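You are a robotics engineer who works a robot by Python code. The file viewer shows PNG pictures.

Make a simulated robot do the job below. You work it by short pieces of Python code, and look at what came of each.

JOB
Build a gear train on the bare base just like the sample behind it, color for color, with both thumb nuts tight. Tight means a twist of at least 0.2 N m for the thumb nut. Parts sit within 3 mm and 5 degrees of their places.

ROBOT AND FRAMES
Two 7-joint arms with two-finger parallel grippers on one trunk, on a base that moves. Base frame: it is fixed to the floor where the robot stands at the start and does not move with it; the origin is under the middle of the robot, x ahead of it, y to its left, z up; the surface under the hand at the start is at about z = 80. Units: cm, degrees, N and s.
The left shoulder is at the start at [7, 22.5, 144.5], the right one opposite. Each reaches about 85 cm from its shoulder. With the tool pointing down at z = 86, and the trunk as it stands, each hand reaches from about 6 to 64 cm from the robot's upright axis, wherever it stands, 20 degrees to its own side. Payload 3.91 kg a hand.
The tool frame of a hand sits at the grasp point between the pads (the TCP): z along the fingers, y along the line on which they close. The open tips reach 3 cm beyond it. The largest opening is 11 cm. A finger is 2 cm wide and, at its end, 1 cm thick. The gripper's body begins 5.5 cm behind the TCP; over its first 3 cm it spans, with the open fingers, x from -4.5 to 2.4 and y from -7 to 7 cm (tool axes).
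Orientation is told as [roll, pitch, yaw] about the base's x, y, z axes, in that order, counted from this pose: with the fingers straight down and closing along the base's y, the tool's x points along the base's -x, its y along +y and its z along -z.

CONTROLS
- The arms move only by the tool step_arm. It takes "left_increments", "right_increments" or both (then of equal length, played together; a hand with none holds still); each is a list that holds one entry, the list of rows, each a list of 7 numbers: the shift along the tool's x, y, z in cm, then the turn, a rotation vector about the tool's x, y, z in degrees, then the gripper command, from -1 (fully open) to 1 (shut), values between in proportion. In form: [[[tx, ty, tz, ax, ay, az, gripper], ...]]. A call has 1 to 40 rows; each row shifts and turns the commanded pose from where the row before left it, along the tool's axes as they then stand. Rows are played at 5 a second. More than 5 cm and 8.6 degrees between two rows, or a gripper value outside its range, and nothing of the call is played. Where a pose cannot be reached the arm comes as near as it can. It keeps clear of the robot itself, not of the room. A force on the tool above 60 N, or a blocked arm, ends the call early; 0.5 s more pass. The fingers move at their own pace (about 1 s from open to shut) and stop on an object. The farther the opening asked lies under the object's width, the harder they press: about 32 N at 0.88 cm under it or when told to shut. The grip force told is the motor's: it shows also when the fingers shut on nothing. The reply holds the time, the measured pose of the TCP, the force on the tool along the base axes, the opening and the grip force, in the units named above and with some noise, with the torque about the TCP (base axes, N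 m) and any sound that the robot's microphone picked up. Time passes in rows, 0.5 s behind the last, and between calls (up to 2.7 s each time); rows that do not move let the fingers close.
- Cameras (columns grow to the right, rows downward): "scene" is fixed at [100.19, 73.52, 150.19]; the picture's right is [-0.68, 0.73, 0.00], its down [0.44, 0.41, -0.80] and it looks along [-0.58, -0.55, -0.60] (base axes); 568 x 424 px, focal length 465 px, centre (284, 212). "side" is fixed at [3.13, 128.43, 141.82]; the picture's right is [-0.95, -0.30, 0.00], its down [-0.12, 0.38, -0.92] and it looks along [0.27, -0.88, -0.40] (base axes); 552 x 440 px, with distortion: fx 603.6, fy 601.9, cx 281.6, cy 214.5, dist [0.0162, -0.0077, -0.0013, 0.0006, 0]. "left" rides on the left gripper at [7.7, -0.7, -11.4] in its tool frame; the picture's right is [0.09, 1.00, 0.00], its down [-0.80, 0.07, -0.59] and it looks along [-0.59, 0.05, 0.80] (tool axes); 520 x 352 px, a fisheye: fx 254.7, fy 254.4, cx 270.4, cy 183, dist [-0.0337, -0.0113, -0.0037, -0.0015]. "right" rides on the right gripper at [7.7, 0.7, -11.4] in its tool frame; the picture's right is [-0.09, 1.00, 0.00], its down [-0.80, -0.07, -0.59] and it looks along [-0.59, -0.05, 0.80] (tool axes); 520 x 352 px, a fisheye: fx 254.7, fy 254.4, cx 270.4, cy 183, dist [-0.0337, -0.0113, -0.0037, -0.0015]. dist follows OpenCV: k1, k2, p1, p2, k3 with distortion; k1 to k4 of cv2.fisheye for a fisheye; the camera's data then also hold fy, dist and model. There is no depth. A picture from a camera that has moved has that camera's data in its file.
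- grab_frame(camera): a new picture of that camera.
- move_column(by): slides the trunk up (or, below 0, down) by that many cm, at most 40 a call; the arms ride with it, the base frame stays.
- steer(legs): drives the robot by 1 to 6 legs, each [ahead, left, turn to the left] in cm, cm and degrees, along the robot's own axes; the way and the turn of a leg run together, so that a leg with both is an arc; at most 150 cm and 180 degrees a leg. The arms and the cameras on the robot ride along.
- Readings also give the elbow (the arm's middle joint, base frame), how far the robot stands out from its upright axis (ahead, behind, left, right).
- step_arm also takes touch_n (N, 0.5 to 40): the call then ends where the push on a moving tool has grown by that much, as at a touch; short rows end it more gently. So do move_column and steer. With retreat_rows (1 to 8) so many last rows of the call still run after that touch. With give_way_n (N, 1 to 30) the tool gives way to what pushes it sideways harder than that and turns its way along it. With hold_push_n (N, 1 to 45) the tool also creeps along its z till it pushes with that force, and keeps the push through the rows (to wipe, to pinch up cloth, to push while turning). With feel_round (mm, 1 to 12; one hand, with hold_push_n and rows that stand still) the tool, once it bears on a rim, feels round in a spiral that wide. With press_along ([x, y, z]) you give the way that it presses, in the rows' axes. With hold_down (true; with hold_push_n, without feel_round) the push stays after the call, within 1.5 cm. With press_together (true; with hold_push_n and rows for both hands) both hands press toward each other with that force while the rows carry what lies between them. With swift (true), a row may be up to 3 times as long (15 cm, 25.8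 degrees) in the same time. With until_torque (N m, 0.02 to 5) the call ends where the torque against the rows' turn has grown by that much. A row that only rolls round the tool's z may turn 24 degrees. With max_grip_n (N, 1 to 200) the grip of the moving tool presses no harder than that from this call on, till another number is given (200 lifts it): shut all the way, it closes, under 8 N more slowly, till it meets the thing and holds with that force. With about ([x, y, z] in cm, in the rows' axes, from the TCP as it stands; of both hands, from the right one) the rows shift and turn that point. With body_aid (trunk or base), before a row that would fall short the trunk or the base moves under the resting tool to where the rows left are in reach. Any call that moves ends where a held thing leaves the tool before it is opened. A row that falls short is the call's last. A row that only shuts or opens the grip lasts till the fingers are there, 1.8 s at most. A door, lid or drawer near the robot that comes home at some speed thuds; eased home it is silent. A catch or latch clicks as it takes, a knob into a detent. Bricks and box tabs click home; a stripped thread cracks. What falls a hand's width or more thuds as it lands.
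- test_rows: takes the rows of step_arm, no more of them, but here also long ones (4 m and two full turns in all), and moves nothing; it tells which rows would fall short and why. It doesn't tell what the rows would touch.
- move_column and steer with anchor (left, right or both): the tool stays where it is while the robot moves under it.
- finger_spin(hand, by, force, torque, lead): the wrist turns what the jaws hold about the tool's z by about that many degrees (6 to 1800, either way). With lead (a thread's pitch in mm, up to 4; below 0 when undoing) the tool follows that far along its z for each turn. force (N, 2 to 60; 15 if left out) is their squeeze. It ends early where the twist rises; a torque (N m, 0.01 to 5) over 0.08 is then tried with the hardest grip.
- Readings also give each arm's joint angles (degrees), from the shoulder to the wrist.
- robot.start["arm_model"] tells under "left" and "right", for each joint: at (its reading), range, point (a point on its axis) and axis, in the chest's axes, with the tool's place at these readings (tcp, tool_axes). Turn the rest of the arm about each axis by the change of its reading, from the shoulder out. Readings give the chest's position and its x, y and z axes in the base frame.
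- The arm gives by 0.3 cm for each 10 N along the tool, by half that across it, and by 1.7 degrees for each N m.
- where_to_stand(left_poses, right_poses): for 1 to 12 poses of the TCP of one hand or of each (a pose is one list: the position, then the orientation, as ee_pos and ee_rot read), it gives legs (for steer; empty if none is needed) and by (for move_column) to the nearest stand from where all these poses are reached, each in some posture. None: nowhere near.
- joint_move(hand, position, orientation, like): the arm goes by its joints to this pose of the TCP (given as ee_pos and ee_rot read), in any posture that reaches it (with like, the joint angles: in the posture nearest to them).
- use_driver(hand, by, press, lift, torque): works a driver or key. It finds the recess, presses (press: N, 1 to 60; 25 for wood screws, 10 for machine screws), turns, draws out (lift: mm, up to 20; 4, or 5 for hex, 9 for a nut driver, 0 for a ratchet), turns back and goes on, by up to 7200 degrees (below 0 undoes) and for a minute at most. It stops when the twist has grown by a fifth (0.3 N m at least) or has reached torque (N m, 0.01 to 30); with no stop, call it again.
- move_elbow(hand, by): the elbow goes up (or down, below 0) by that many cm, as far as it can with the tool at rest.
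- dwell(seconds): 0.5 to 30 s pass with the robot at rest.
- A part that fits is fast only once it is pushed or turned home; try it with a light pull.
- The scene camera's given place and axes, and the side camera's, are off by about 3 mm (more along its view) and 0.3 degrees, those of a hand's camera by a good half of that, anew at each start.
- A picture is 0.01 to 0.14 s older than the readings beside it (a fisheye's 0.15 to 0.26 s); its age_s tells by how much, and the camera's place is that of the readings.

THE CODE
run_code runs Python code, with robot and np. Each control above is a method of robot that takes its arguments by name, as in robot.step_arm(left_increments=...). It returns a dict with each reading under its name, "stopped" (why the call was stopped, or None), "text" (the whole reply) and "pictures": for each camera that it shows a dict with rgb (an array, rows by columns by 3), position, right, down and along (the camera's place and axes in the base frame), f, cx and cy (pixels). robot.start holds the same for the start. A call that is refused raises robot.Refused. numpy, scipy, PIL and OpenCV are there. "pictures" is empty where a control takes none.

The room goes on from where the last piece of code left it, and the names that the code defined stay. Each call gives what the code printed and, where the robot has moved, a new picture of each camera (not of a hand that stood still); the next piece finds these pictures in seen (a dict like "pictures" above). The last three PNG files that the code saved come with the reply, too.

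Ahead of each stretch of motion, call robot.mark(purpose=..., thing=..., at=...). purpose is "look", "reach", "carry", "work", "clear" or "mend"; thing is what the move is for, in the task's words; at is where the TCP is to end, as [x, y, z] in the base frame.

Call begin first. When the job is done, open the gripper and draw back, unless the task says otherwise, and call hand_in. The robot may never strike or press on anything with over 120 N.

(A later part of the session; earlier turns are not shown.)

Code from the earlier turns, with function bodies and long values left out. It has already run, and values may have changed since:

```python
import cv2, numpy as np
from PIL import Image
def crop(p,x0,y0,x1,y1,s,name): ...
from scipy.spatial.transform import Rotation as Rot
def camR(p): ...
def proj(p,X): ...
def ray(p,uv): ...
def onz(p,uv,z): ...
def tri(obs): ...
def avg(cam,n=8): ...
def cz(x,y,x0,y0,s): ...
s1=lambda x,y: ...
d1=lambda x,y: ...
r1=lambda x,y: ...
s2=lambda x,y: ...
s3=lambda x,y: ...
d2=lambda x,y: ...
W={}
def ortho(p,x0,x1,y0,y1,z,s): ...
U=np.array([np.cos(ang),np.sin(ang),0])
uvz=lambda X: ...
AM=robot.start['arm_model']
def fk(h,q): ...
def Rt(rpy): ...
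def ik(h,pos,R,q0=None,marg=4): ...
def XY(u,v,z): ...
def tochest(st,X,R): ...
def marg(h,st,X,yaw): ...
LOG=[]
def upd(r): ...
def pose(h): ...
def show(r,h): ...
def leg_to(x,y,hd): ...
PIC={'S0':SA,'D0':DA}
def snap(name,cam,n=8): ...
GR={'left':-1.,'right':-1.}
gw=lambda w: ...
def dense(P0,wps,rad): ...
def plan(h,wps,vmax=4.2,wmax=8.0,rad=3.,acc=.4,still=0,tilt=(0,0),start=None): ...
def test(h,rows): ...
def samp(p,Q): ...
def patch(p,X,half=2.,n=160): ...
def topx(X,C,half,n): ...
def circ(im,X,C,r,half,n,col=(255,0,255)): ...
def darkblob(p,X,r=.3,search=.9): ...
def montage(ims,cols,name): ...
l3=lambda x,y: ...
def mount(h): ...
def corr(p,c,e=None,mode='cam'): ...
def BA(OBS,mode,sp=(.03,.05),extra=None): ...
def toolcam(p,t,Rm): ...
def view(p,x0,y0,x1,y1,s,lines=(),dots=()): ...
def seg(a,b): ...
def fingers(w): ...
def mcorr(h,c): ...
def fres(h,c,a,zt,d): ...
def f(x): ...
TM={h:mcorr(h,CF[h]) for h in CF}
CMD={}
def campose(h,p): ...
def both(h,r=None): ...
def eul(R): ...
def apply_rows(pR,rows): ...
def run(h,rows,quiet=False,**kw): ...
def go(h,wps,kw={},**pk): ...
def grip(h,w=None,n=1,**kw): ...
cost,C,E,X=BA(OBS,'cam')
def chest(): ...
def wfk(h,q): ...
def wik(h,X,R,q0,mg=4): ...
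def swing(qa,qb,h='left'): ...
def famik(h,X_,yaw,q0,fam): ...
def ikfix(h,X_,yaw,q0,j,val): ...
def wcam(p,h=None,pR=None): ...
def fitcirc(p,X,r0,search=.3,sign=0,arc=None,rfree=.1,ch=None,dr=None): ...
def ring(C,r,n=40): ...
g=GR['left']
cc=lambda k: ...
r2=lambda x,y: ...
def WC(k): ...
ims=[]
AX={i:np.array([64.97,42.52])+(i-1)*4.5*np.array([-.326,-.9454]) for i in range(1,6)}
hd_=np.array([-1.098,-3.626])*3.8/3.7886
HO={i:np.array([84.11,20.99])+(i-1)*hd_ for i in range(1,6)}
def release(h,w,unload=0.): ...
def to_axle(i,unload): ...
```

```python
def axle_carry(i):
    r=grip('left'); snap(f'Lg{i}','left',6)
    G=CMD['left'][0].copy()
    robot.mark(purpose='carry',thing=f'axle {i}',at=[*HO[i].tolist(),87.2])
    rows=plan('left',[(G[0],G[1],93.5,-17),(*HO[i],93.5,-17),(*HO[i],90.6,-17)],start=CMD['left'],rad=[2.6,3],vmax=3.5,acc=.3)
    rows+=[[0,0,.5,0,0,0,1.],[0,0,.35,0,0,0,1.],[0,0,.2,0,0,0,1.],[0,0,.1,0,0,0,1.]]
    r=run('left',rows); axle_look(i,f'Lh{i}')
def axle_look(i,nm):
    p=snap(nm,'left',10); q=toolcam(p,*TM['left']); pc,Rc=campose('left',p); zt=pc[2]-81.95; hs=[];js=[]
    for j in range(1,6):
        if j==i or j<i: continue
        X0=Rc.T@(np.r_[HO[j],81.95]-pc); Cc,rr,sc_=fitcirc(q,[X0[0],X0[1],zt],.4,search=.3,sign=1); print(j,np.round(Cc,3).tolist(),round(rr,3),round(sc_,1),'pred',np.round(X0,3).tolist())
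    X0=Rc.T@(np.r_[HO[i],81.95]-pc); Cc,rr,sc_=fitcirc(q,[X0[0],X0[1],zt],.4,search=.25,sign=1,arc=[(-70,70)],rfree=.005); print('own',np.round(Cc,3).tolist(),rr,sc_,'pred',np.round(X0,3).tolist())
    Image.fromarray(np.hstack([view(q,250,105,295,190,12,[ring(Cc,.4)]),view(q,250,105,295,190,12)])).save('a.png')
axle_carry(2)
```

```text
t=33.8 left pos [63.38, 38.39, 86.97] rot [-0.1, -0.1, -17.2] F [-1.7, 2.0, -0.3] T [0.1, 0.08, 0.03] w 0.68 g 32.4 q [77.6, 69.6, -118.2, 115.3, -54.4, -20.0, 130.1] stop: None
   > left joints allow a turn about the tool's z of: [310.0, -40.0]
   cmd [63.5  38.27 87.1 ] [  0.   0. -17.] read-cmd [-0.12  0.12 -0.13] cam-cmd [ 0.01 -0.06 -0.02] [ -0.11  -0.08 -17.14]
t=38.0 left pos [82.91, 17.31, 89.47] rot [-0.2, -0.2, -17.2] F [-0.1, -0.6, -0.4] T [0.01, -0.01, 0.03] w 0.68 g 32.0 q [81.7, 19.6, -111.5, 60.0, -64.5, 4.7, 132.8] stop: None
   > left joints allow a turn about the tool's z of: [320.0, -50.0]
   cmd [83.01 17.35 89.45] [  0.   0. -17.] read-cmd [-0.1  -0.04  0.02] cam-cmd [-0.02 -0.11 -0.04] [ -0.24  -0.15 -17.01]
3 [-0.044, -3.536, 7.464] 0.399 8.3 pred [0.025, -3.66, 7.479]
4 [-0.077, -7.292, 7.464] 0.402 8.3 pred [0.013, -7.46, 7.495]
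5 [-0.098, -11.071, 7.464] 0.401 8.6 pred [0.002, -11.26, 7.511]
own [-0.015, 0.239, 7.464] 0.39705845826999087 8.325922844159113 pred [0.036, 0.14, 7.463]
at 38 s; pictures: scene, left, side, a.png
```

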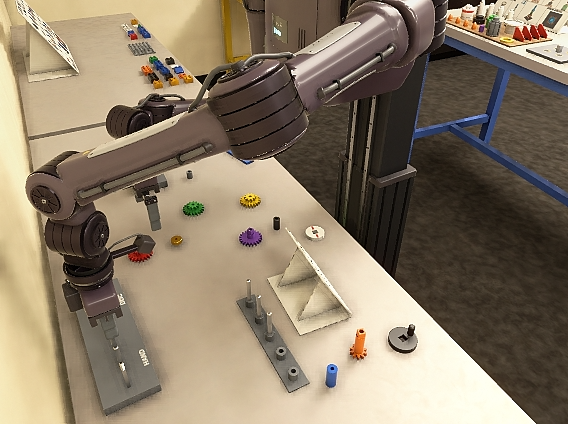

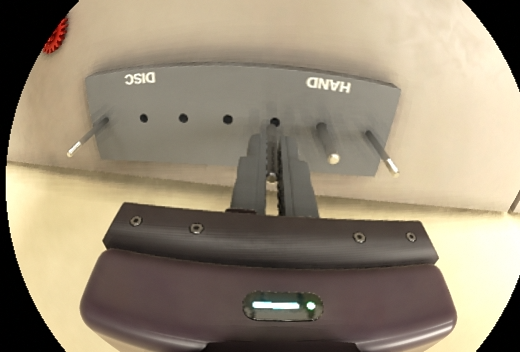

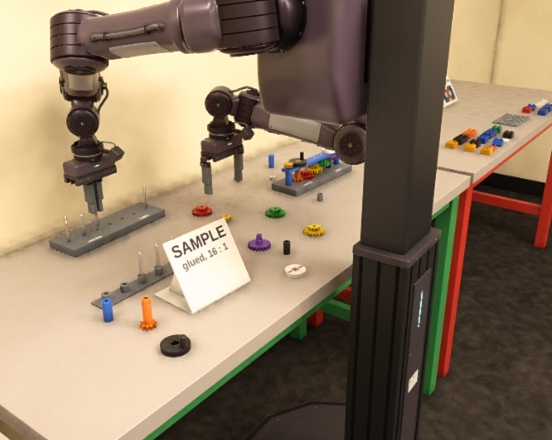

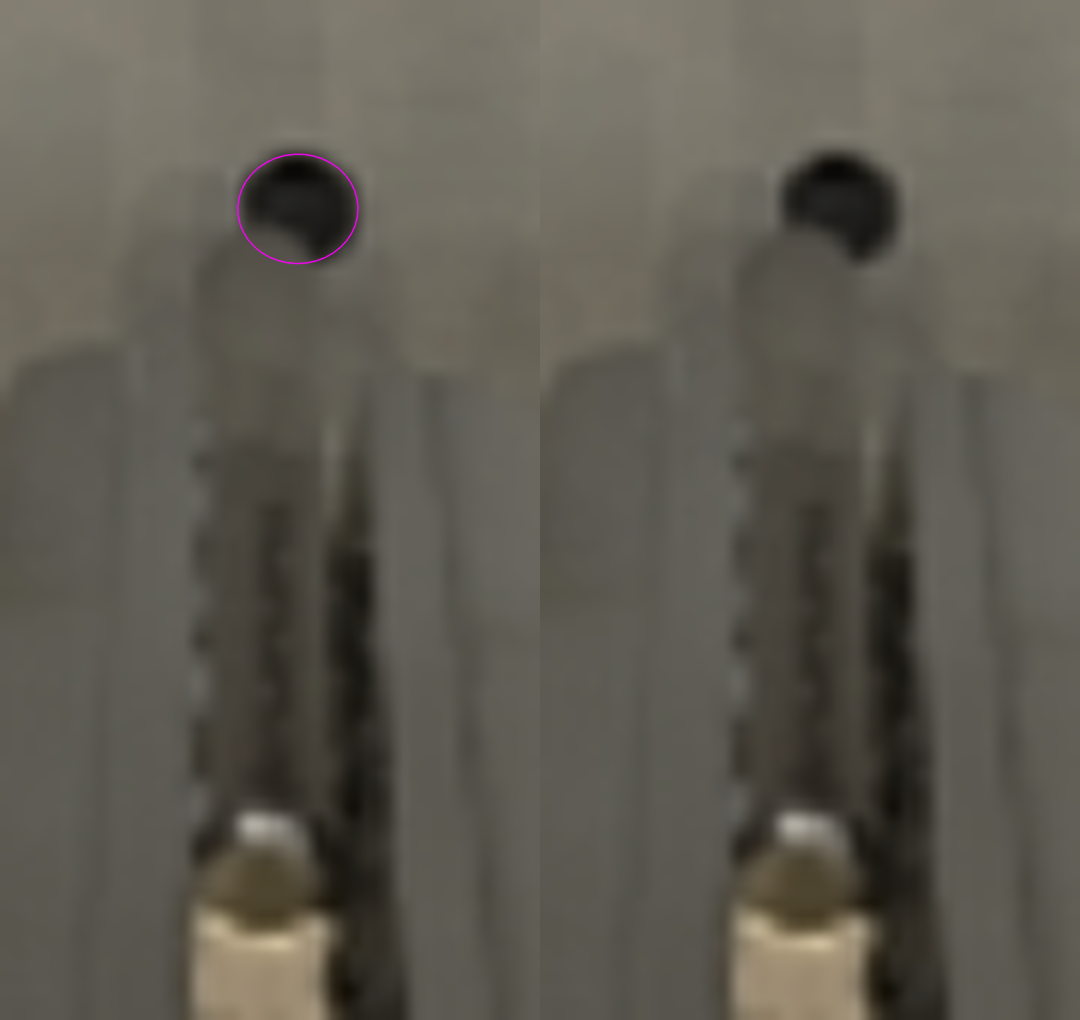

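```python
for l in LOG[-12:]: print(l['time_s'],l['robot x, y, heading'],l['chest position'],l['chest axes'][2],l['chest axes'][0],l['right_ee_pos'])
r=upd(robot.dwell(seconds=1.0)); show(r,'left'); print(both('left')[0]-CMD['left'][0]); axle_look(2,'Lh2b')
```

```text
10.2 [23.21, 19.01, -17.2] [23.84, 19.12, 132.47] [0.0033, 0.0007, 1.0] [0.9562, -0.2926, -0.003] [60.21, -5.71, 89.97]
12.4 [23.21, 19.0, -17.2] [23.84, 19.09, 132.39] [0.0033, 0.0005, 1.0] [0.9562, -0.2926, -0.0031] [60.11, -5.64, 89.99]
14.1 [23.21, 19.0, -17.2] [23.81, 19.0, 132.6] [0.0032, 0.0006, 1.0] [0.9562, -0.2928, -0.0029] [60.28, -5.71, 89.97]
19.4 [23.21, 19.0, -17.2] [23.84, 18.94, 132.4] [0.0036, 0.0001, 1.0] [0.9562, -0.2927, -0.0034] [60.26, -5.7, 89.98]
22.2 [23.21, 19.0, -17.2] [24.05, 19.01, 132.75] [0.004, -0.0006, 1.0] [0.9562, -0.2927, -0.0041] [60.25, -5.73, 89.98]
24.6 [23.21, 19.0, -17.2] [24.05, 19.01, 132.75] [0.0041, -0.0007, 1.0] [0.9562, -0.2927, -0.0041] [60.26, -5.74, 89.97]
27.4 [23.21, 19.01, -17.2] [23.76, 18.89, 132.88] [0.0032, -0.0004, 1.0] [0.9562, -0.2926, -0.0032] [60.17, -5.71, 90.03]
28.6 [23.21, 19.01, -17.2] [23.61, 19.02, 132.77] [0.0018, -0.0003, 1.0] [0.9562, -0.2926, -0.0018] [60.13, -5.73, 90.04]
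29.4 [23.22, 19.0, -17.2] [23.89, 18.91, 132.78] [0.0038, -0.0008, 1.0] [0.9561, -0.2929, -0.0039] [60.19, -5.74, 90.04]
32.5 [23.21, 19.0, -17.2] [23.81, 18.99, 132.99] [0.0031, 0.0005, 1.0] [0.9562, -0.2926, -0.0028] [60.21, -5.67, 90.02]
33.8 [23.21, 19.0, -17.2] [23.8, 19.0, 132.99] [0.0029, 0.0006, 1.0] [0.9562, -0.2927, -0.0026] [60.21, -5.67, 90.03]
38.0 [23.21, 19.0, -17.2] [23.95, 18.91, 133.02] [0.004, -0.0008, 1.0] [0.9562, -0.2927, -0.0041] [60.21, -5.74, 90.01]
t=39.0 left pos [82.9, 17.28, 89.48] rot [-0.2, -0.2, -17.2] F [-0.5, -0.7, -0.6] T [-0.01, -0.02, -0.02] w 0.68 g 32.1 q [81.7, 19.6, -111.5, 60.0, -64.5, 4.7, 132.8] stop: None
[-0.02 -0.13 -0.04]
3 [-0.092, -3.645, 7.463] 0.398 8.5 pred [0.027, -3.638, 7.478]
4 [-0.105, -7.417, 7.463] 0.404 8.3 pred [0.014, -7.438, 7.494]
5 [-0.129, -11.192, 7.463] 0.394 8.5 pred [0.002, -11.238, 7.51]
own [-0.048, 0.133, 7.463] 0.3951162701754711 8.170547380444567 pred [0.039, 0.162, 7.462]
at 39 s; pictures: scene, side, a.png
```

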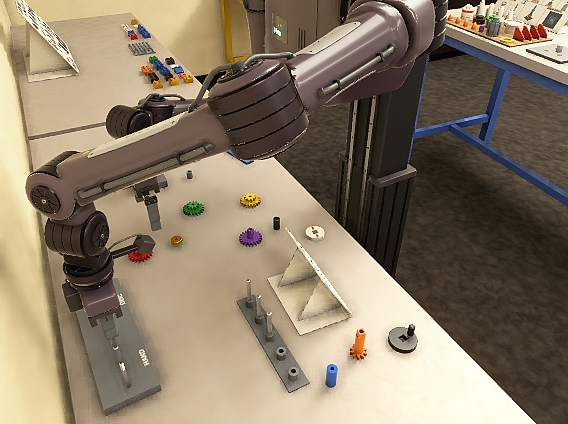

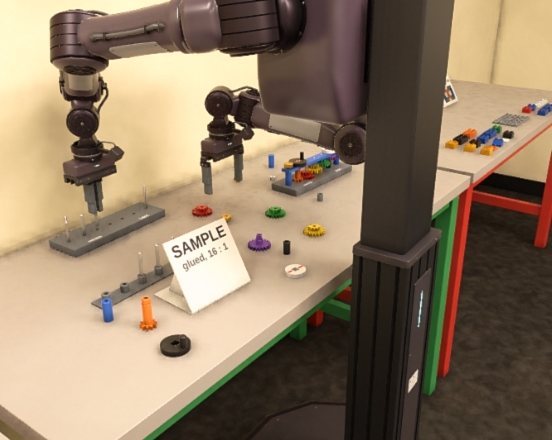

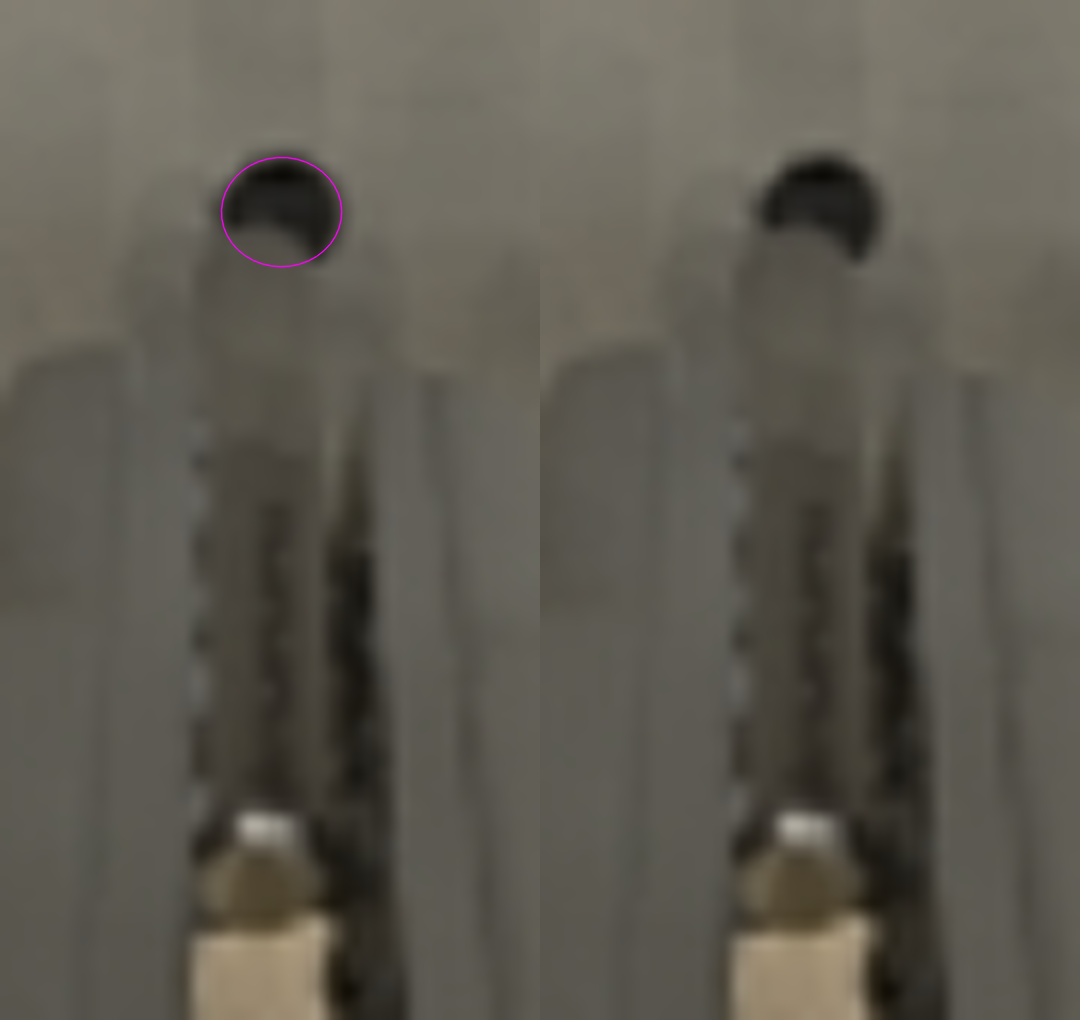

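```python
def insert(h,dx,dy,depth,touch,step=.25,pre=0.15):
    g=GR[h]; n=int(np.ceil((depth-2*pre)/step))
    rows=[[dx*.6,dy*.6,pre,0,0,0,g],[dx*.4,dy*.4,pre,0,0,0,g]]+[[0,0,(depth-2*pre)/n,0,0,0,g]]*n
    return run(h,rows,touch_n=touch)
r=insert('left',.18,.16,2.8,12)
snap('Li2','left',6); Image.fromarray(view(PIC['Li2'],245,105,305,190,8)).save('a.png')
```

```text
t=41.7 left pos [82.83, 17.62, 87.08] rot [-0.2, -0.6, -17.2] F [1.2, -0.8, 6.8] T [-0.04, -0.07, 0.03] w 0.68 g 32.1 q [78.7, 18.5, -111.9, 56.9, -62.1, 4.0, 131.4] stop: None
   > left joints allow a turn about the tool's z of: [320.0, -60.0]
   cmd [82.88 17.56 86.65] [  0.   0. -17.] read-cmd [-0.05  0.06  0.43] cam-cmd [-0.05 -0.18  0.47] [ -0.24  -0.63 -17.18]
at 42 s; pictures: scene, left, side, a.png
```

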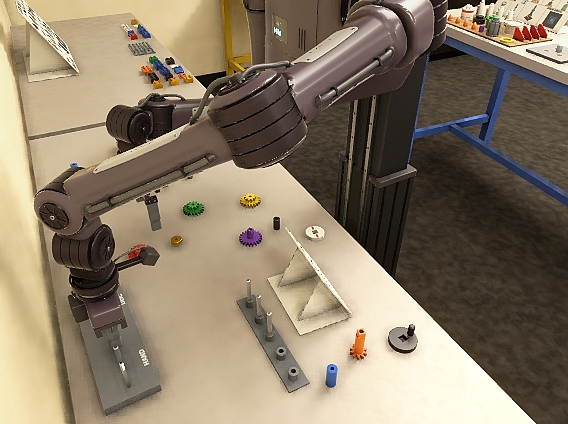

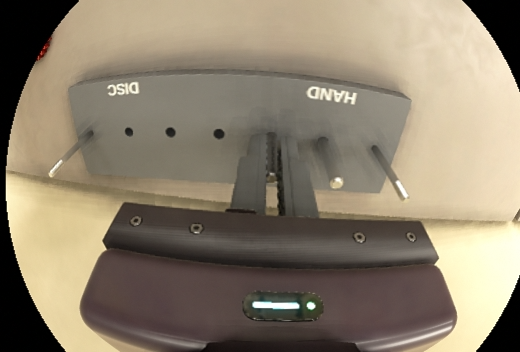

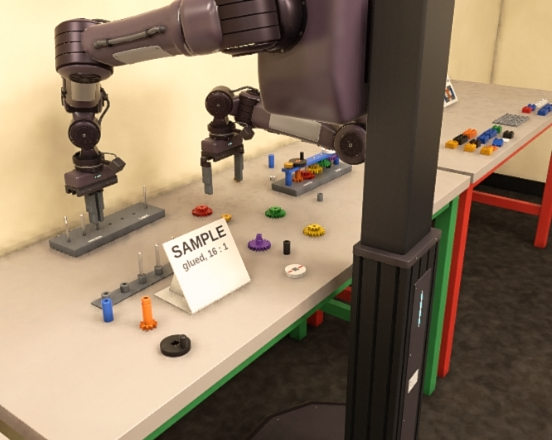

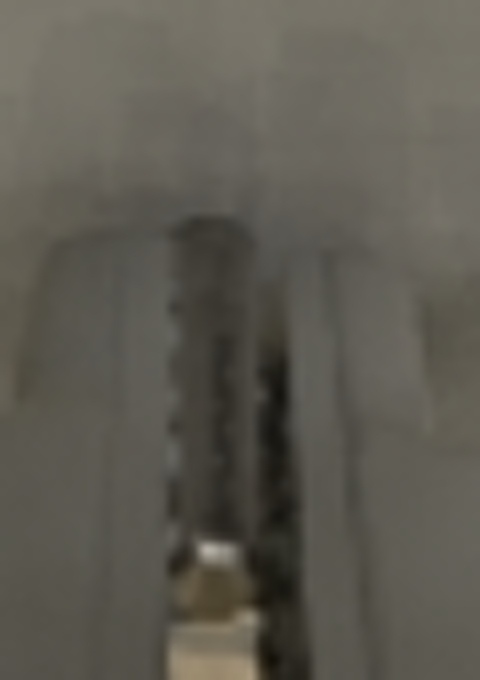

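```python
def axle_cycle(i,unload,dA=(0.15,-0.1),dH=(0.07,0.09)):
    p0=both('left')[0]
    robot.mark(purpose='clear',thing=f'axle {i-1}',at=[float(p0[0]),float(p0[1]),91.])
    release('left',2.2,unload)
    A=AX[i]+dA
    robot.mark(purpose='reach',thing=f'axle {i}',at=[*A.tolist(),87.15])
    p0=CMD['left'][0]
    r=run('left',plan('left',[(p0[0],p0[1],93,-17),(*A,93,-17),(*A,87.15,-17)],start=CMD['left'],vmax=3.8,acc=.25,rad=[3,3]))
    p=snap(f'La{i}','left',6); q=toolcam(p,*TM['left']); Image.fromarray(view(q,235,100,315,190,6,[seg([0,0,0.05],[0,0,5.2]),ring([0,0,.17],.4)])).save('b.png')
    assert r['stopped'] is None and np.linalg.norm(both('left')[0]-CMD['left'][0])<.5
    r=grip('left'); assert .55<r['left_width']<.85
    G=CMD['left'][0].copy(); Hh=HO[i]+dH
    robot.mark(purpose='carry',thing=f'axle {i}',at=[*Hh.tolist(),87.2])
    rows=plan('left',[(G[0],G[1],93.5,-17),(*Hh,93.5,-17),(*Hh,89.5,-17)],start=CMD['left'],rad=[2.6,3],vmax=3.5,acc=.25,still=4)
    r=run('left',rows); axle_look(i,f'Lh{i}')
axle_cycle(3,.35)
```

```text
t=46.1 left pos [62.25, 33.96, 87.08] rot [-0.1, 0.0, -17.2] F [-0.3, 0.0, 0.1] T [0.0, -0.01, -0.01] w 2.21 g 0.1 q [76.9, 61.9, -117.3, 116.5, -56.3, -22.1, 139.2] stop: None
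   > left joints allow a turn about the tool's z of: [320.0, -30.0]
   cmd [62.19 33.91 87.15] [  0.   0. -17.] read-cmd [ 0.06  0.05 -0.07] cam-cmd [-0.01 -0.01 -0.18] [ -0.13  -0.06 -17.13]
t=47.1 left pos [62.28, 33.95, 87.04] rot [0.0, 0.1, -17.1] F [1.2, 2.2, 0.1] T [0.11, -0.04, 0.0] w 0.69 g 31.6 q [76.8, 61.7, -117.2, 116.4, -56.4, -22.2, 139.4] stop: None
   > left joints allow a turn about the tool's z of: [320.0, -30.0]
   cmd [62.19 33.91 87.15] [  0.   0. -17.] read-cmd [ 0.09  0.04 -0.11] cam-cmd [ 0.02 -0.01 -0.22] [ -0.03  -0.   -17.12]
t=51.6 left pos [81.84, 13.87, 89.77] rot [-0.1, 0.1, -17.2] F [-0.1, -0.2, -0.2] T [0.0, 0.03, 0.04] w 0.69 g 31.9 q [81.4, 14.5, -111.0, 57.4, -65.7, 4.9, 135.4] stop: None
   > left joints allow a turn about the tool's z of: [330.0, -50.0]
   cmd [81.98 13.81 89.5 ] [  0.   0. -17.] read-cmd [-0.14  0.06  0.27] cam-cmd [-0.05 -0.09  0.04] [ -0.14  -0.07 -17.06]
4 [-0.043, -3.833, 7.594] 0.403 8.1 pred [0.019, -3.787, 7.603]
5 [-0.058, -7.621, 7.594] 0.405 8.4 pred [0.005, -7.587, 7.612]
own [0.0, -0.048, 7.594] 0.39507456381957085 7.60198273292484 pred [0.032, 0.013, 7.594]
at 52 s; pictures: scene, left, side, b.png, a.png
```

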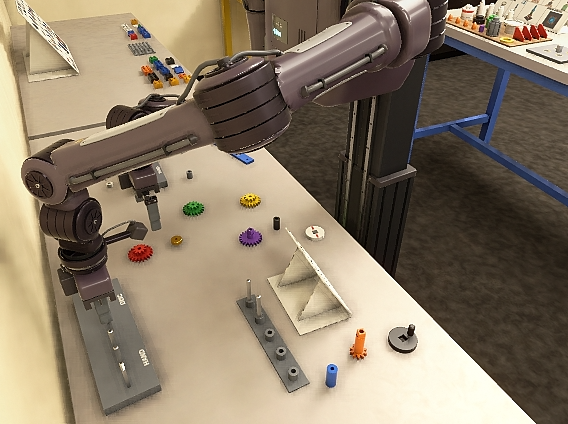

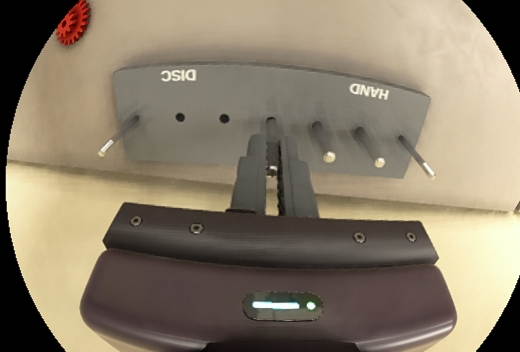

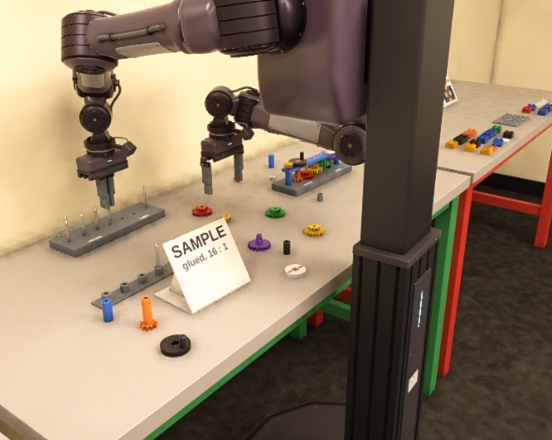

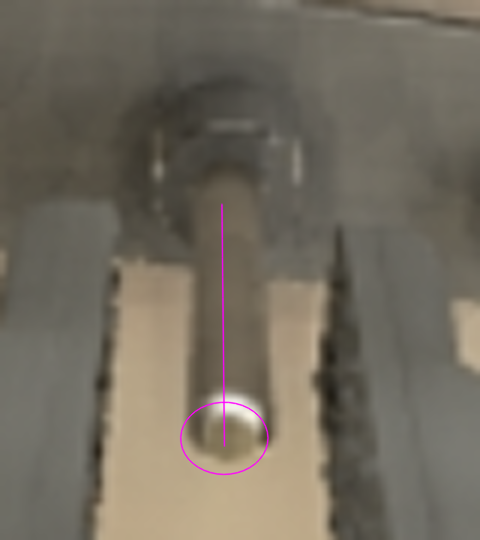

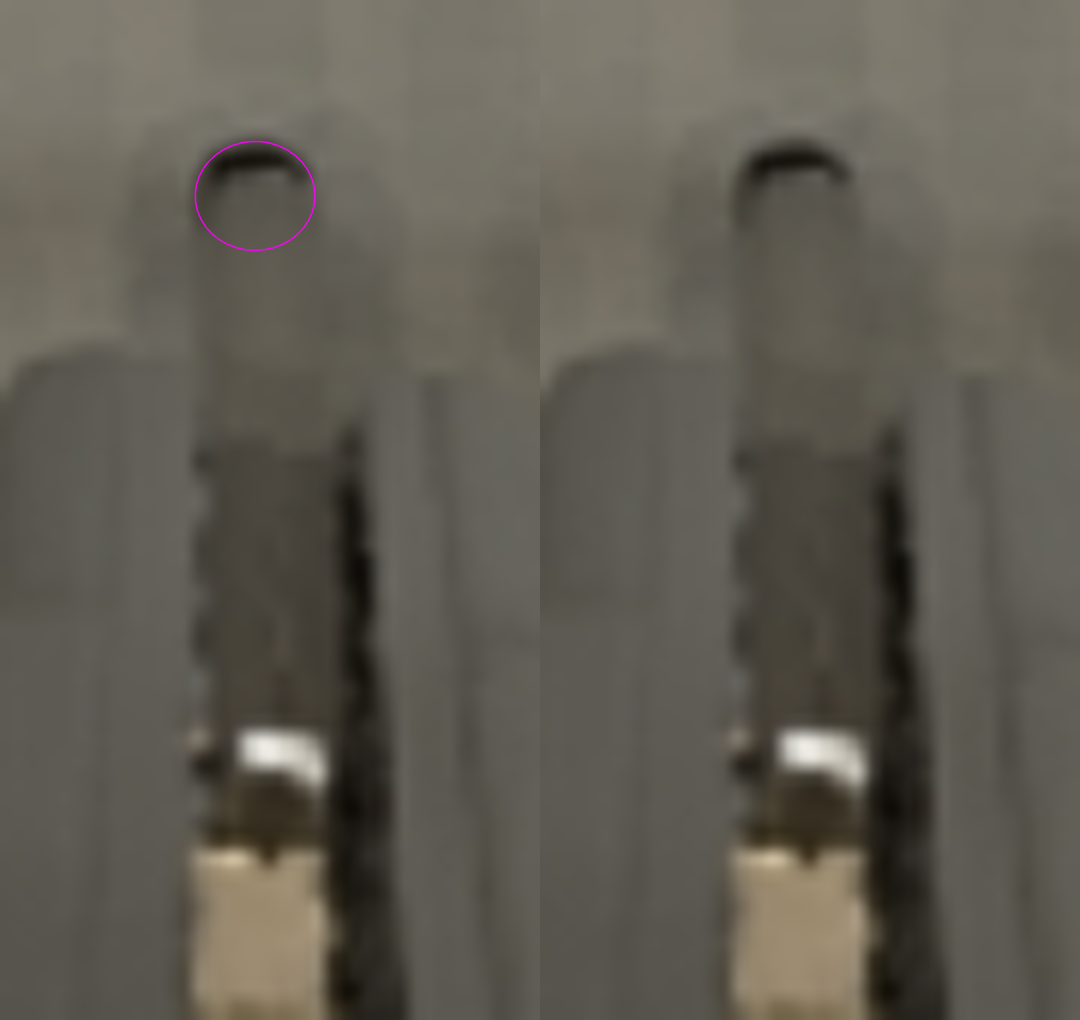

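```python
r=insert('left',-.17,-.02,2.95,12)
if both('left')[0][2]<87.35 and r['left_wrist_force'][2]>3:
    axle_cycle(4,.4 if r['stopped'] is None else 0,dA=(0.03,-0.09))
```

```text
t=54.5 left pos [82.15, 13.82, 87.07] rot [0.0, -0.2, -17.2] F [0.5, 1.3, 12.3] T [0.07, 0.02, -0.02] w 0.69 g 31.6 q [78.3, 11.8, -111.9, 51.4, -63.4, 5.3, 133.1] stop: None
   > left joints allow a turn about the tool's z of: [330.0, -210.0]
   cmd [82.13 13.74 86.55] [  0.   0. -17.] read-cmd [0.02 0.08 0.52] cam-cmd [ 0.01 -0.16  0.46] [  0.03  -0.15 -17.11]
t=58.8 left pos [60.55, 29.89, 87.08] rot [-0.1, -0.2, -17.2] F [0.2, 0.3, -0.1] T [-0.01, -0.01, 0.0] w 2.19 g 0.0 q [76.0, 53.8, -116.6, 117.0, -58.4, -24.1, 148.2] stop: None
   > left joints allow a turn about the tool's z of: [330.0, -20.0]
   cmd [60.6  29.67 87.15] [  0.   0. -17.] read-cmd [-0.05  0.22 -0.07] cam-cmd [ 0.04  0.14 -0.17] [ -0.03  -0.08 -17.1 ]
t=59.9 left pos [60.52, 29.75, 86.99] rot [0.0, -0.1, -17.2] F [0.9, 1.5, 0.8] T [0.11, -0.05, 0.02] w 0.67 g 32.9 q [76.0, 53.6, -116.6, 116.8, -58.4, -24.1, 148.3] stop: None
   > left joints allow a turn about the tool's z of: [330.0, -20.0]
   cmd [60.6  29.67 87.15] [  0.   0. -17.] read-cmd [-0.08  0.08 -0.16] cam-cmd [-0.01 -0.02 -0.19] [ -0.16  -0.08 -17.16]
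t=64.3 left pos [80.78, 10.27, 89.67] rot [-0.1, -0.1, -17.2] F [-0.5, -0.3, -1.5] T [0.01, -0.01, -0.02] w 0.67 g 31.7 q [81.3, 8.8, -111.3, 53.9, -66.2, 5.7, 137.8] stop: None
   > left joints allow a turn about the tool's z of: [330.0, -50.0]
   cmd [80.88 10.17 89.5 ] [  0.   0. -17.] read-cmd [-0.1   0.1   0.17] cam-cmd [-0.13  0.07  0.1 ] [ -0.06  -0.11 -17.07]
5 [-0.09, -3.843, 7.65] 0.407 8.4 pred [-0.109, -3.93, 7.654]
own [-0.058, -0.048, 7.65] 0.3952351157210612 8.19071304057251 pred [-0.094, -0.13, 7.65]
at 64 s; pictures: scene, left, side, b.png, a.png
```

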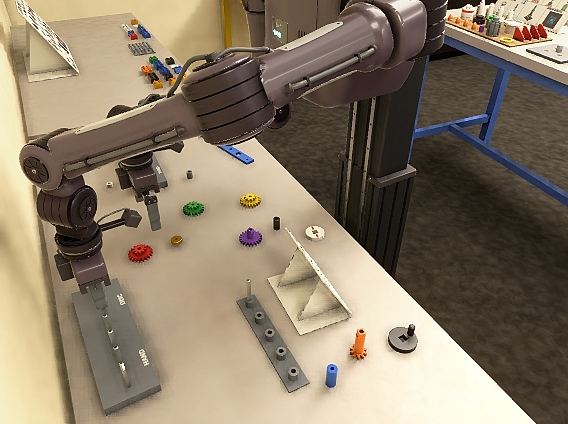

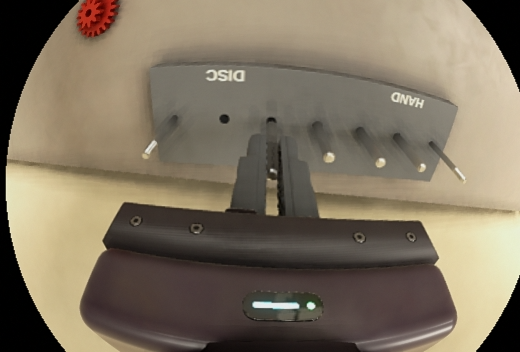

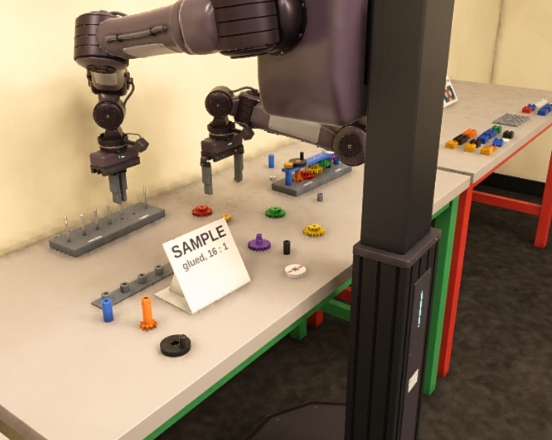

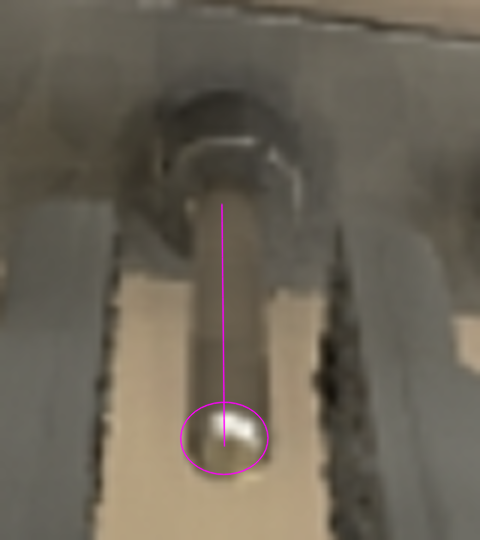

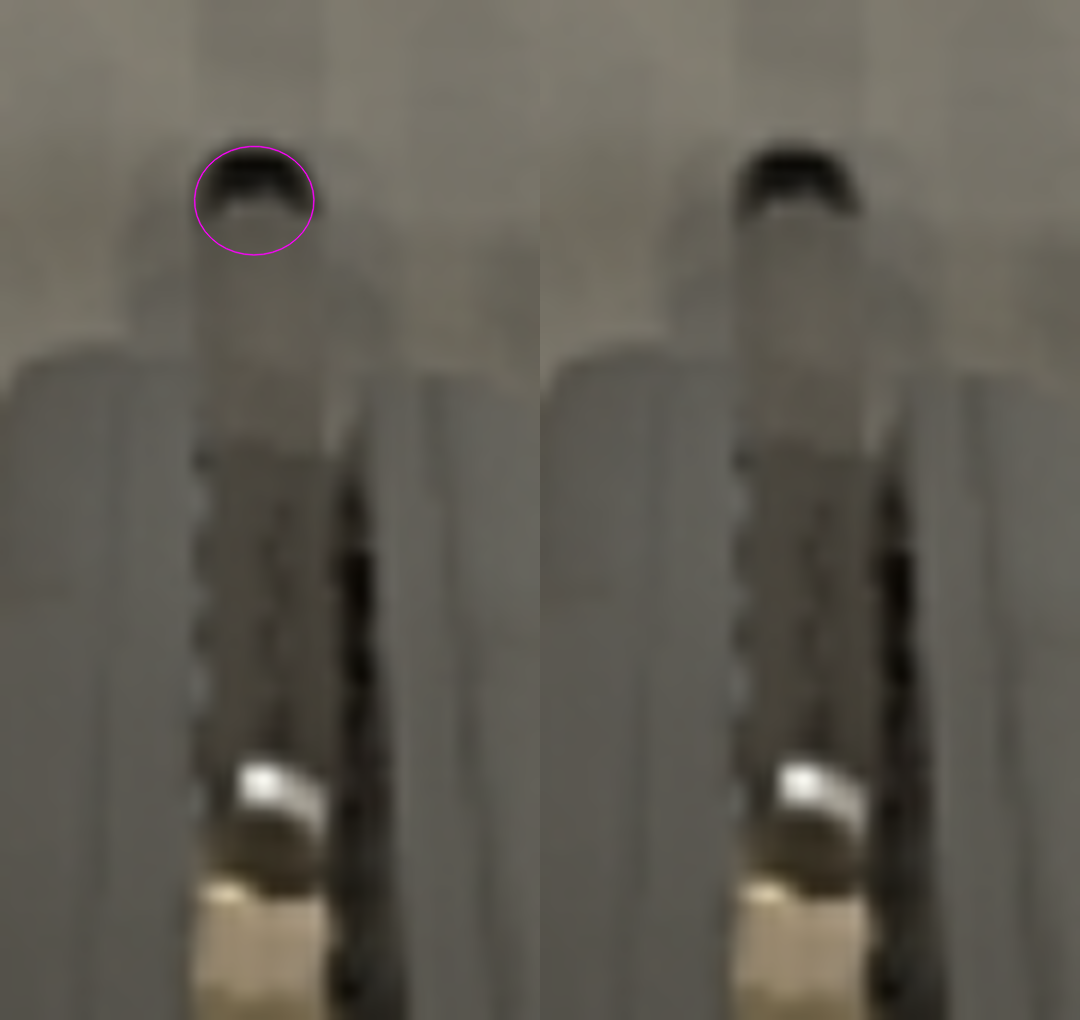

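```python
r=insert('left',-.06,-.02,2.95,12)
if both('left')[0][2]<87.35 and r['left_wrist_force'][2]>3:
    axle_cycle(5,.4 if r['stopped'] is None else 0,dA=(0.05,-0.06),dH=(0.1,0.05))
```

```text
t=67.1 left pos [80.92, 10.12, 87.0] rot [0.0, -0.3, -17.2] F [0.0, -0.3, 8.6] T [-0.04, -0.01, -0.02] w 0.67 g 32.4 q [78.0, 6.2, -112.4, 48.2, -63.9, 5.9, 135.7] stop: None
   > left joints allow a turn about the tool's z of: [330.0, -180.0]
   cmd [80.93 10.13 86.55] [  0.   0. -17.] read-cmd [-0.01 -0.01  0.45] cam-cmd [ 0.   -0.19  0.5 ] [ -0.15  -0.19 -17.15]
t=71.5 left pos [59.06, 25.56, 87.17] rot [-0.1, -0.2, -17.2] F [-0.1, -0.2, -0.3] T [-0.03, 0.01, 0.03] w 2.19 g 0.1 q [76.0, 44.9, -115.8, 116.5, -61.0, -24.6, 157.4] stop: None
   > left joints allow a turn about the tool's z of: [340.0, -20.0]
   cmd [59.15 25.44 87.15] [  0.   0. -17.] read-cmd [-0.09  0.12  0.02] cam-cmd [-0.06  0.03 -0.1 ] [ -0.09  -0.2  -17.11]
t=72.3 left pos [59.06, 25.59, 87.12] rot [-0.1, -0.1, -17.2] F [-0.7, 0.4, -0.3] T [0.03, 0.07, 0.0] w 0.68 g 32.2 q [76.0, 44.9, -115.8, 116.4, -61.0, -24.5, 157.3] stop: None
   > left joints allow a turn about the tool's z of: [340.0, -20.0]
   cmd [59.15 25.44 87.15] [  0.   0. -17.] read-cmd [-0.09  0.15 -0.03] cam-cmd [-0.06  0.07 -0.15] [ -0.07  -0.07 -17.11]
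t=76.6 left pos [79.63, 6.55, 89.52] rot [-0.1, -0.2, -17.1] F [0.0, -0.3, -0.8] T [0.01, -0.01, 0.01] w 0.68 g 32.3 q [79.0, 2.2, -109.3, 46.8, -67.8, 4.8, 137.4] stop: None
   > left joints allow a turn about the tool's z of: [330.0, -50.0]
   cmd [79.8   6.49 89.5 ] [  0.   0. -17.] read-cmd [-0.17  0.06  0.02] cam-cmd [-0.31  0.06 -0.13] [ -0.15  -0.09 -17.02]
own [-0.003, 0.015, 7.416] 0.39506272020437616 8.132085541240947 pred [-0.224, -0.027, 7.416]
at 77 s; pictures: scene, left, side, b.png, a.png
```

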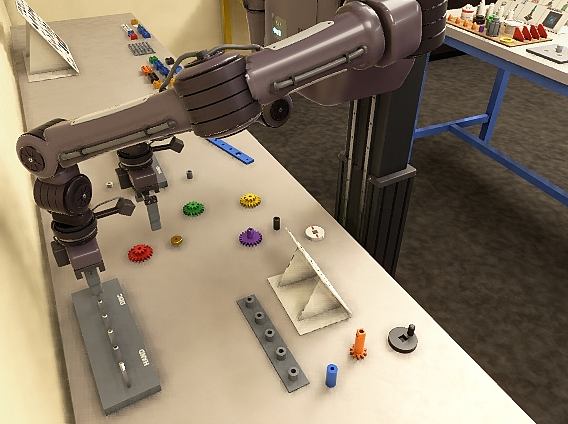

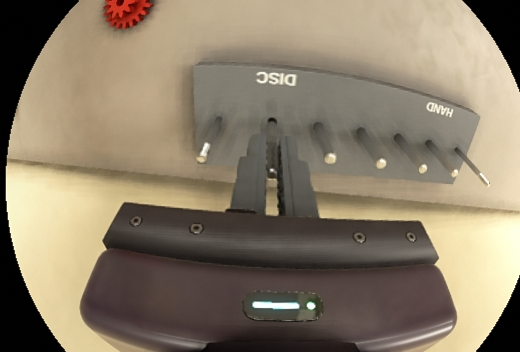

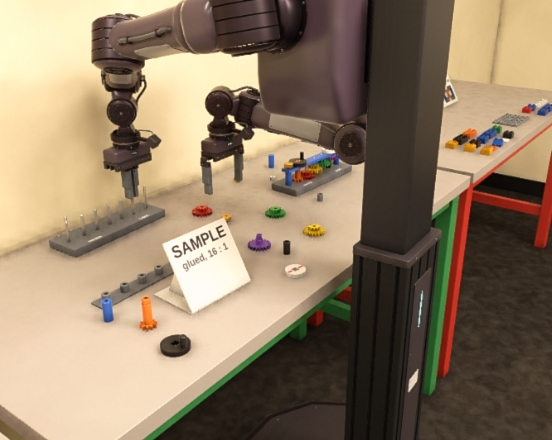

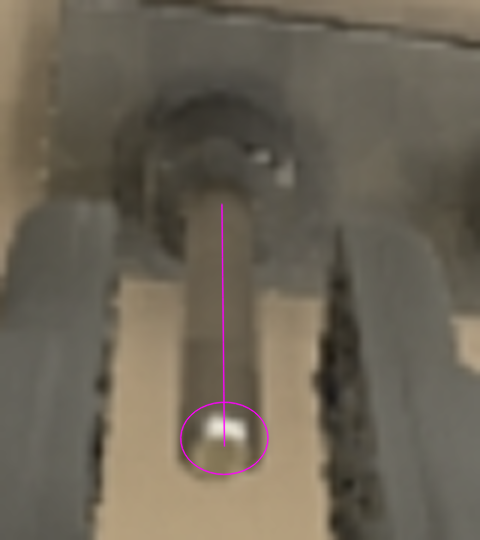

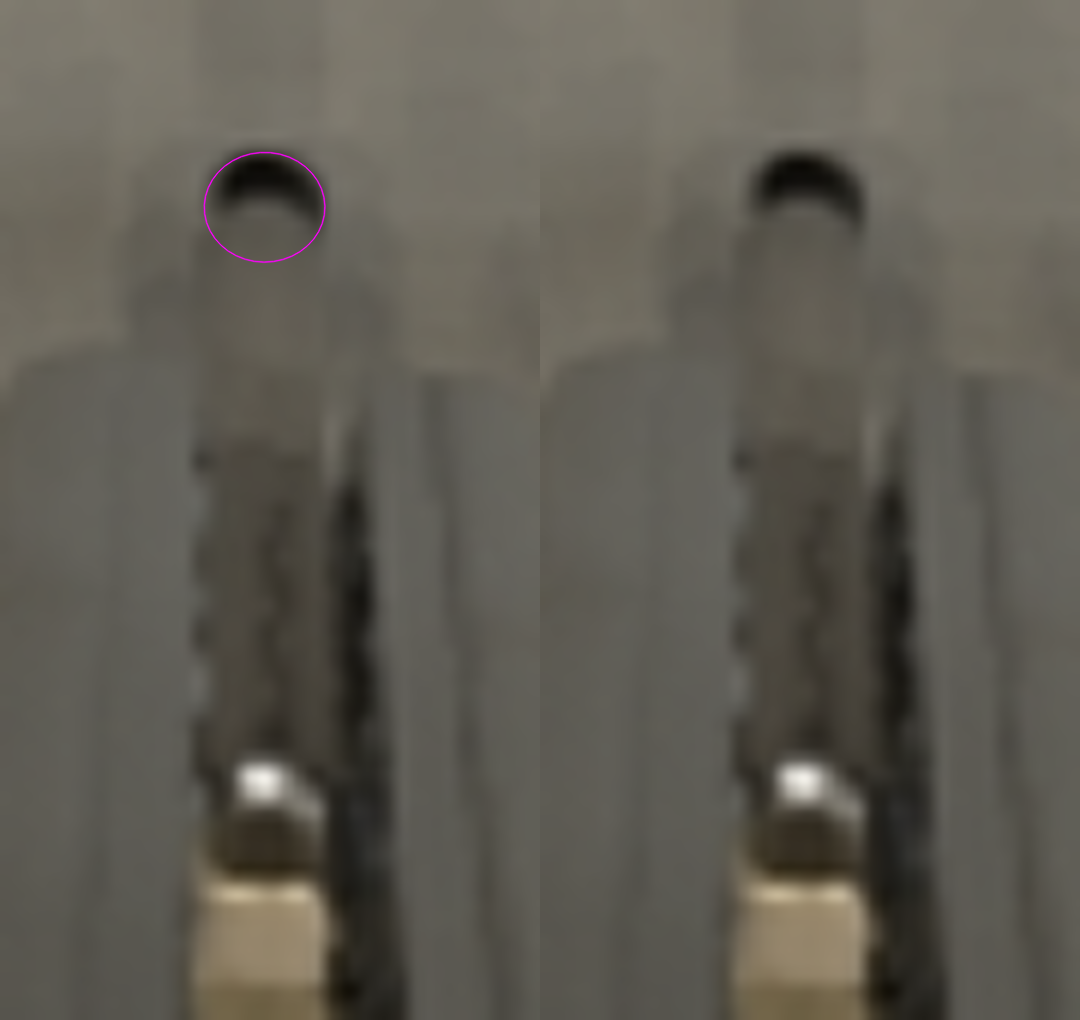

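```python
r=insert('left',-.05,.04,2.95,12)
def jac(h,q):
    p,R,_=wfk(h,q); J=np.zeros((6,7))
    for i in range(7):
        d=np.array(q,float); d[i]+=.01; p2,R2,_=wfk(h,d); J[:,i]=np.r_[p2-p,Rot.from_matrix(R2@R.T).as_rotvec()*30]/.01
    return J
def simq(h,q,wps,verbose=True):
    q=np.array(q,float); m=np.array(AM[h]['range']); p,R,_=wfk(h,q); y=eul(R)[2]; y+=360*np.round((wps[0][3]-y)/360); cur=np.r_[p,y]
    for w in wps:
        w=np.array(w[:4],float); n=int(max(np.linalg.norm((w-cur)[:3])/1.5,abs(w[3]-cur[3])/8))+1; worst=0
        for x in np.linspace(cur,w,n+1)[1:]:
            for _ in range(2):
                p,R,_=wfk(h,q); e=np.r_[x[:3]-p,Rot.from_matrix(Rt([0,0,x[3]])@R.T).as_rotvec()*30]; J=jac(h,q)
                dq=np.linalg.pinv(J,1e-4)@e; lim=(q+dq<m[:,0]+1)|(q+dq>m[:,1]-1)
                if lim.any(): J[:,lim]=0; dq=np.linalg.pinv(J,1e-3)@e
                q=np.clip(q+np.clip(dq,-15,15),m[:,0],m[:,1])
            worst=max(worst,np.linalg.norm(wfk(h,q)[0]-x[:3]))
        cur=w
        if verbose: print('  ',uvz(w).round(1),w[3],np.round(q),'err',round(worst,2),'elbow z',wfk(h,q)[2][3][2].round())
    return q
q=simq('left',[79.6,21.9,-113.2,56.8,-61.9,5.7,128.6],[(84.1,21,93,-17),(63.5,38.3,93,-17),(63.5,38.3,87.1,-17)])
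print('seen 77.7 69.6 -118.2 115.1 -54.4 -19.6 130.3')
PL=W['pillarL'];OR=W['orange'];S1=np.r_[HO[1]-hd_*4.4/3.8,88]
q=simq('left',r['left_joint angles'],[(*HO[5],93,-17),(*PL[:2],93,-17),(*PL[:2],84.5,-17),(*PL[:2],94,-17),(*S1[:2],94,-17),(*S1[:2],86,-17),(*S1[:2],94,-17),(*OR[:2],93,-17),(*OR[:2],86,-17),(*OR[:2],94,-17),(*HO[1],94,-17),(*HO[1],88,-17)])
```

```text
t=79.5 left pos [79.79, 6.55, 87.18] rot [-0.2, -0.2, -17.2] F [-1.1, 0.5, 11.4] T [0.06, 0.1, 0.03] w 0.68 g 32.0 q [76.0, -0.9, -110.7, 40.0, -65.7, 6.0, 134.6] stop: None
   > left joints allow a turn about the tool's z of: [330.0, -160.0]
   cmd [79.86  6.52 86.55] [  0.   0. -17.] read-cmd [-0.07  0.03  0.63] cam-cmd [-0.14 -0.23  0.54] [ -0.24  -0.12 -17.05]
   [72.2 48.  93. ] -17.0 [  85.   26. -111.   63.  -67.    7.  130.] err 0.0 elbow z 130.0
   [47.  57.4 93. ] -17.0 [  87.   74. -117.  122.  -64.  -16.  134.] err 0.0 elbow z 132.0
   [47.  57.4 87.1] -17.0 [  79.   69. -120.  114.  -54.  -19.  130.] err 0.0 elbow z 130.0
seen 77.7 69.6 -118.2 115.1 -54.4 -19.6 130.3
   [72.9 32.8 93. ] -17.0 [  82.    3. -107.   49.  -71.    6.  138.] err 0.0 elbow z 128.0
   [41.7 65.6 93. ] -17.0 [  83.   95. -114.  123.  -62.  -16.  114.] err 0.0 elbow z 132.0
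   [41.7 65.6 84.5] -17.0 [  74.   84. -123.  111.  -44.  -17.  111.] err 0.0 elbow z 131.0
   [41.7 65.6 94. ] -17.0 [  84.   96. -113.  124.  -65.  -15.  114.] err 0.0 elbow z 133.0
   [72.  52.4 94. ] -17.0 [  85.   31. -108.   64.  -70.    5.  124.] err 0.0 elbow z 130.0
   [72.  52.4 86. ] -17.0 [  76.   25. -111.   53.  -61.    6.  121.] err 0.0 elbow z 126.0
   [72.  52.4 94. ] -17.0 [  85.   31. -108.   64.  -70.    5.  124.] err 0.0 elbow z 130.0
   [34.2 62.8 93. ] -17.0 [  78.  106. -118.  135.  -58.  -24.  111.] err 0.0 elbow z 134.0
   [34.2 62.8 86. ] -17.0 [  73.   94. -128.  124.  -40.  -26.  107.] err 0.0 elbow z 132.0
   [34.2 62.8 94. ] -17.0 [  79.  108. -116.  136.  -60.  -23.  111.] err 0.0 elbow z 134.0
   [72.2 48.  94. ] -17.0 [  85.   26. -108.   64.  -70.    5.  129.] err 0.0 elbow z 130.0
   [72.2 48.  88. ] -17.0 [  79.   22. -110.   56.  -64.    5.  126.] err 0.0 elbow z 127.0
at 80 s; pictures: scene, left, side
```

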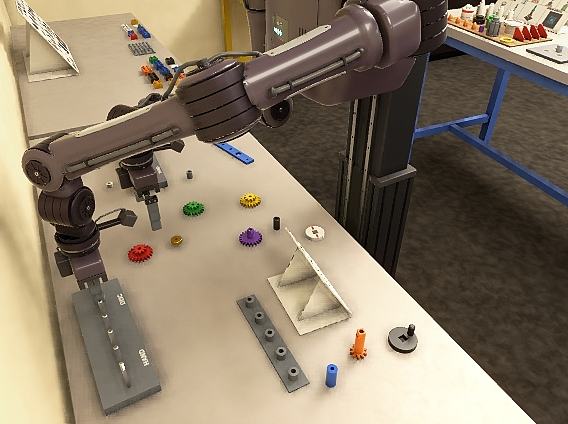

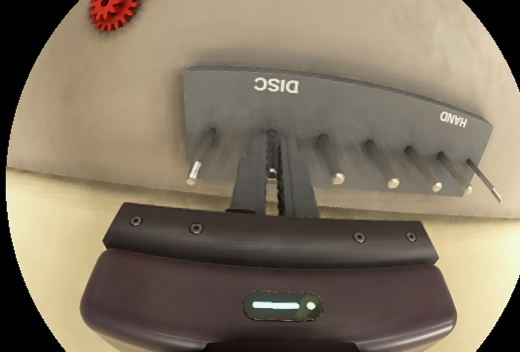

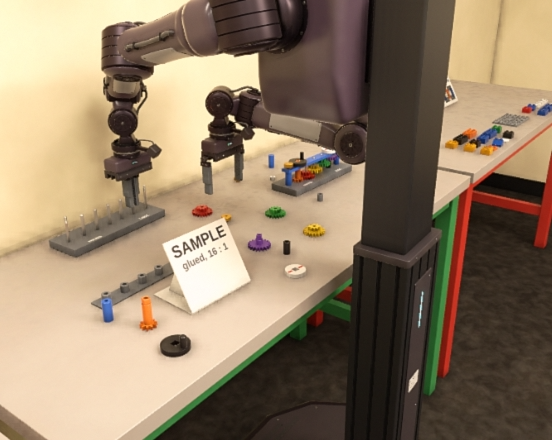

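```python
o=[]
for k in('L3','L4','L5','L7','La2','Lg2','La3'):
    q=WC(k); Cc,rr,sc_=fitcirc(q,np.r_[PL[:2],84.05],.28,search=.5,sign=1); C2,r2_,s2_=fitcirc(q,Cc,.9,search=.1,rfree=.15); print(k,Cc,round(rr,3),C2,round(r2_,3)); o.append((q,proj(q,Cc)[0]))
PLm,e=tri(o); print(PLm,e)
q=WC('L9')
for uv in[(8,157),(120,170),(350,190),(490,206)]: print(uvz(onz(q,uv,80)))
assert abs(PLm[2]-84.05)<.3
p0=both('left')[0]
robot.mark(purpose='clear',thing='axle 5',at=[float(p0[0]),float(p0[1]),91.])
release('left',2.2,.45)
A=PLm[:2]+[0.03,0.03]
robot.mark(purpose='reach',thing='left blue pillar',at=[*A.tolist(),85.2])
p0=CMD['left'][0]; m1=p0-U*6; 
r=run('left',plan('left',[(p0[0],p0[1],93,-17,2.2),(*XY(60,48,94),-17,3),(*A,92,-17,3.6),(*A,85.2,-17,3.6)],start=CMD['left'],vmax=4.2,acc=.25,rad=[3,6,3],still=2))
p=snap('Lp1','left',8); q=toolcam(p,*TM['left']); zt=85.2-PLm[2]
Cc,rr,sc_=fitcirc(q,[0,0,zt],.28,search=.4,sign=1); C2,r2_,s2_=fitcirc(q,Cc,.9,search=.1,rfree=.15); print(Cc,rr,C2,r2_)
Image.fromarray(view(q,225,100,325,200,7,[ring(Cc,rr),ring(C2,r2_),ring([C2[0],C2[1],5.2],r2_)])).save('a.png')
```

```text
L3 [61.38 47.66 84.05] 0.308 [61.38 47.67 84.05] 0.881
L4 [61.37 47.68 84.05] 0.311 [61.37 47.68 84.05] 0.882
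L5 [61.4  47.51 84.05] 0.312 [61.4  47.51 84.05] 0.884
L7 [61.34 47.66 84.05] 0.307 [61.34 47.66 84.05] 0.889
La2 [61.41 47.67 84.05] 0.31 [61.39 47.64 84.05] 0.886
Lg2 [61.55 47.59 84.05] 0.31 [61.53 47.57 84.05] 0.896
La3 [61.32 47.54 84.05] 0.305 [61.3  47.52 84.05] 0.878
[61.4  47.63 84.03] [array([-0.4,  0.3]), array([-0.9,  0.5]), array([ 1.8, -0.3]), array([-0.3,  0.7]), array([-0.7, -0.2]), array([ 0.3, -2.2]), array([0.5, 0.9])]
[81.58 -0.67 80.  ]
[81.44 30.53 80.  ]
[80.66 58.39 80.  ]
[80.65 88.51 80.  ]
t=85.0 left pos [61.54, 47.79, 85.05] rot [-0.4, 0.1, -17.1] F [-0.3, -0.9, -0.3] T [-0.01, -0.02, -0.01] w 3.55 g 0.0 q [74.7, 85.2, -120.9, 113.6, -46.5, -17.8, 111.4] stop: None
   > left joints allow a turn about the tool's z of: [280.0, -60.0]
   cmd [61.43 47.66 85.2 ] [  0.   0. -17.] read-cmd [ 0.11  0.13 -0.15] cam-cmd [ 0.07  0.02 -0.16] [ -0.43  -0.07 -17.04]
[-0.09 -0.1   1.17] 0.3147338980875466 [-0.05 -0.11  1.17] 0.9070956515987182
at 85 s; pictures: scene, left, side, a.png
```

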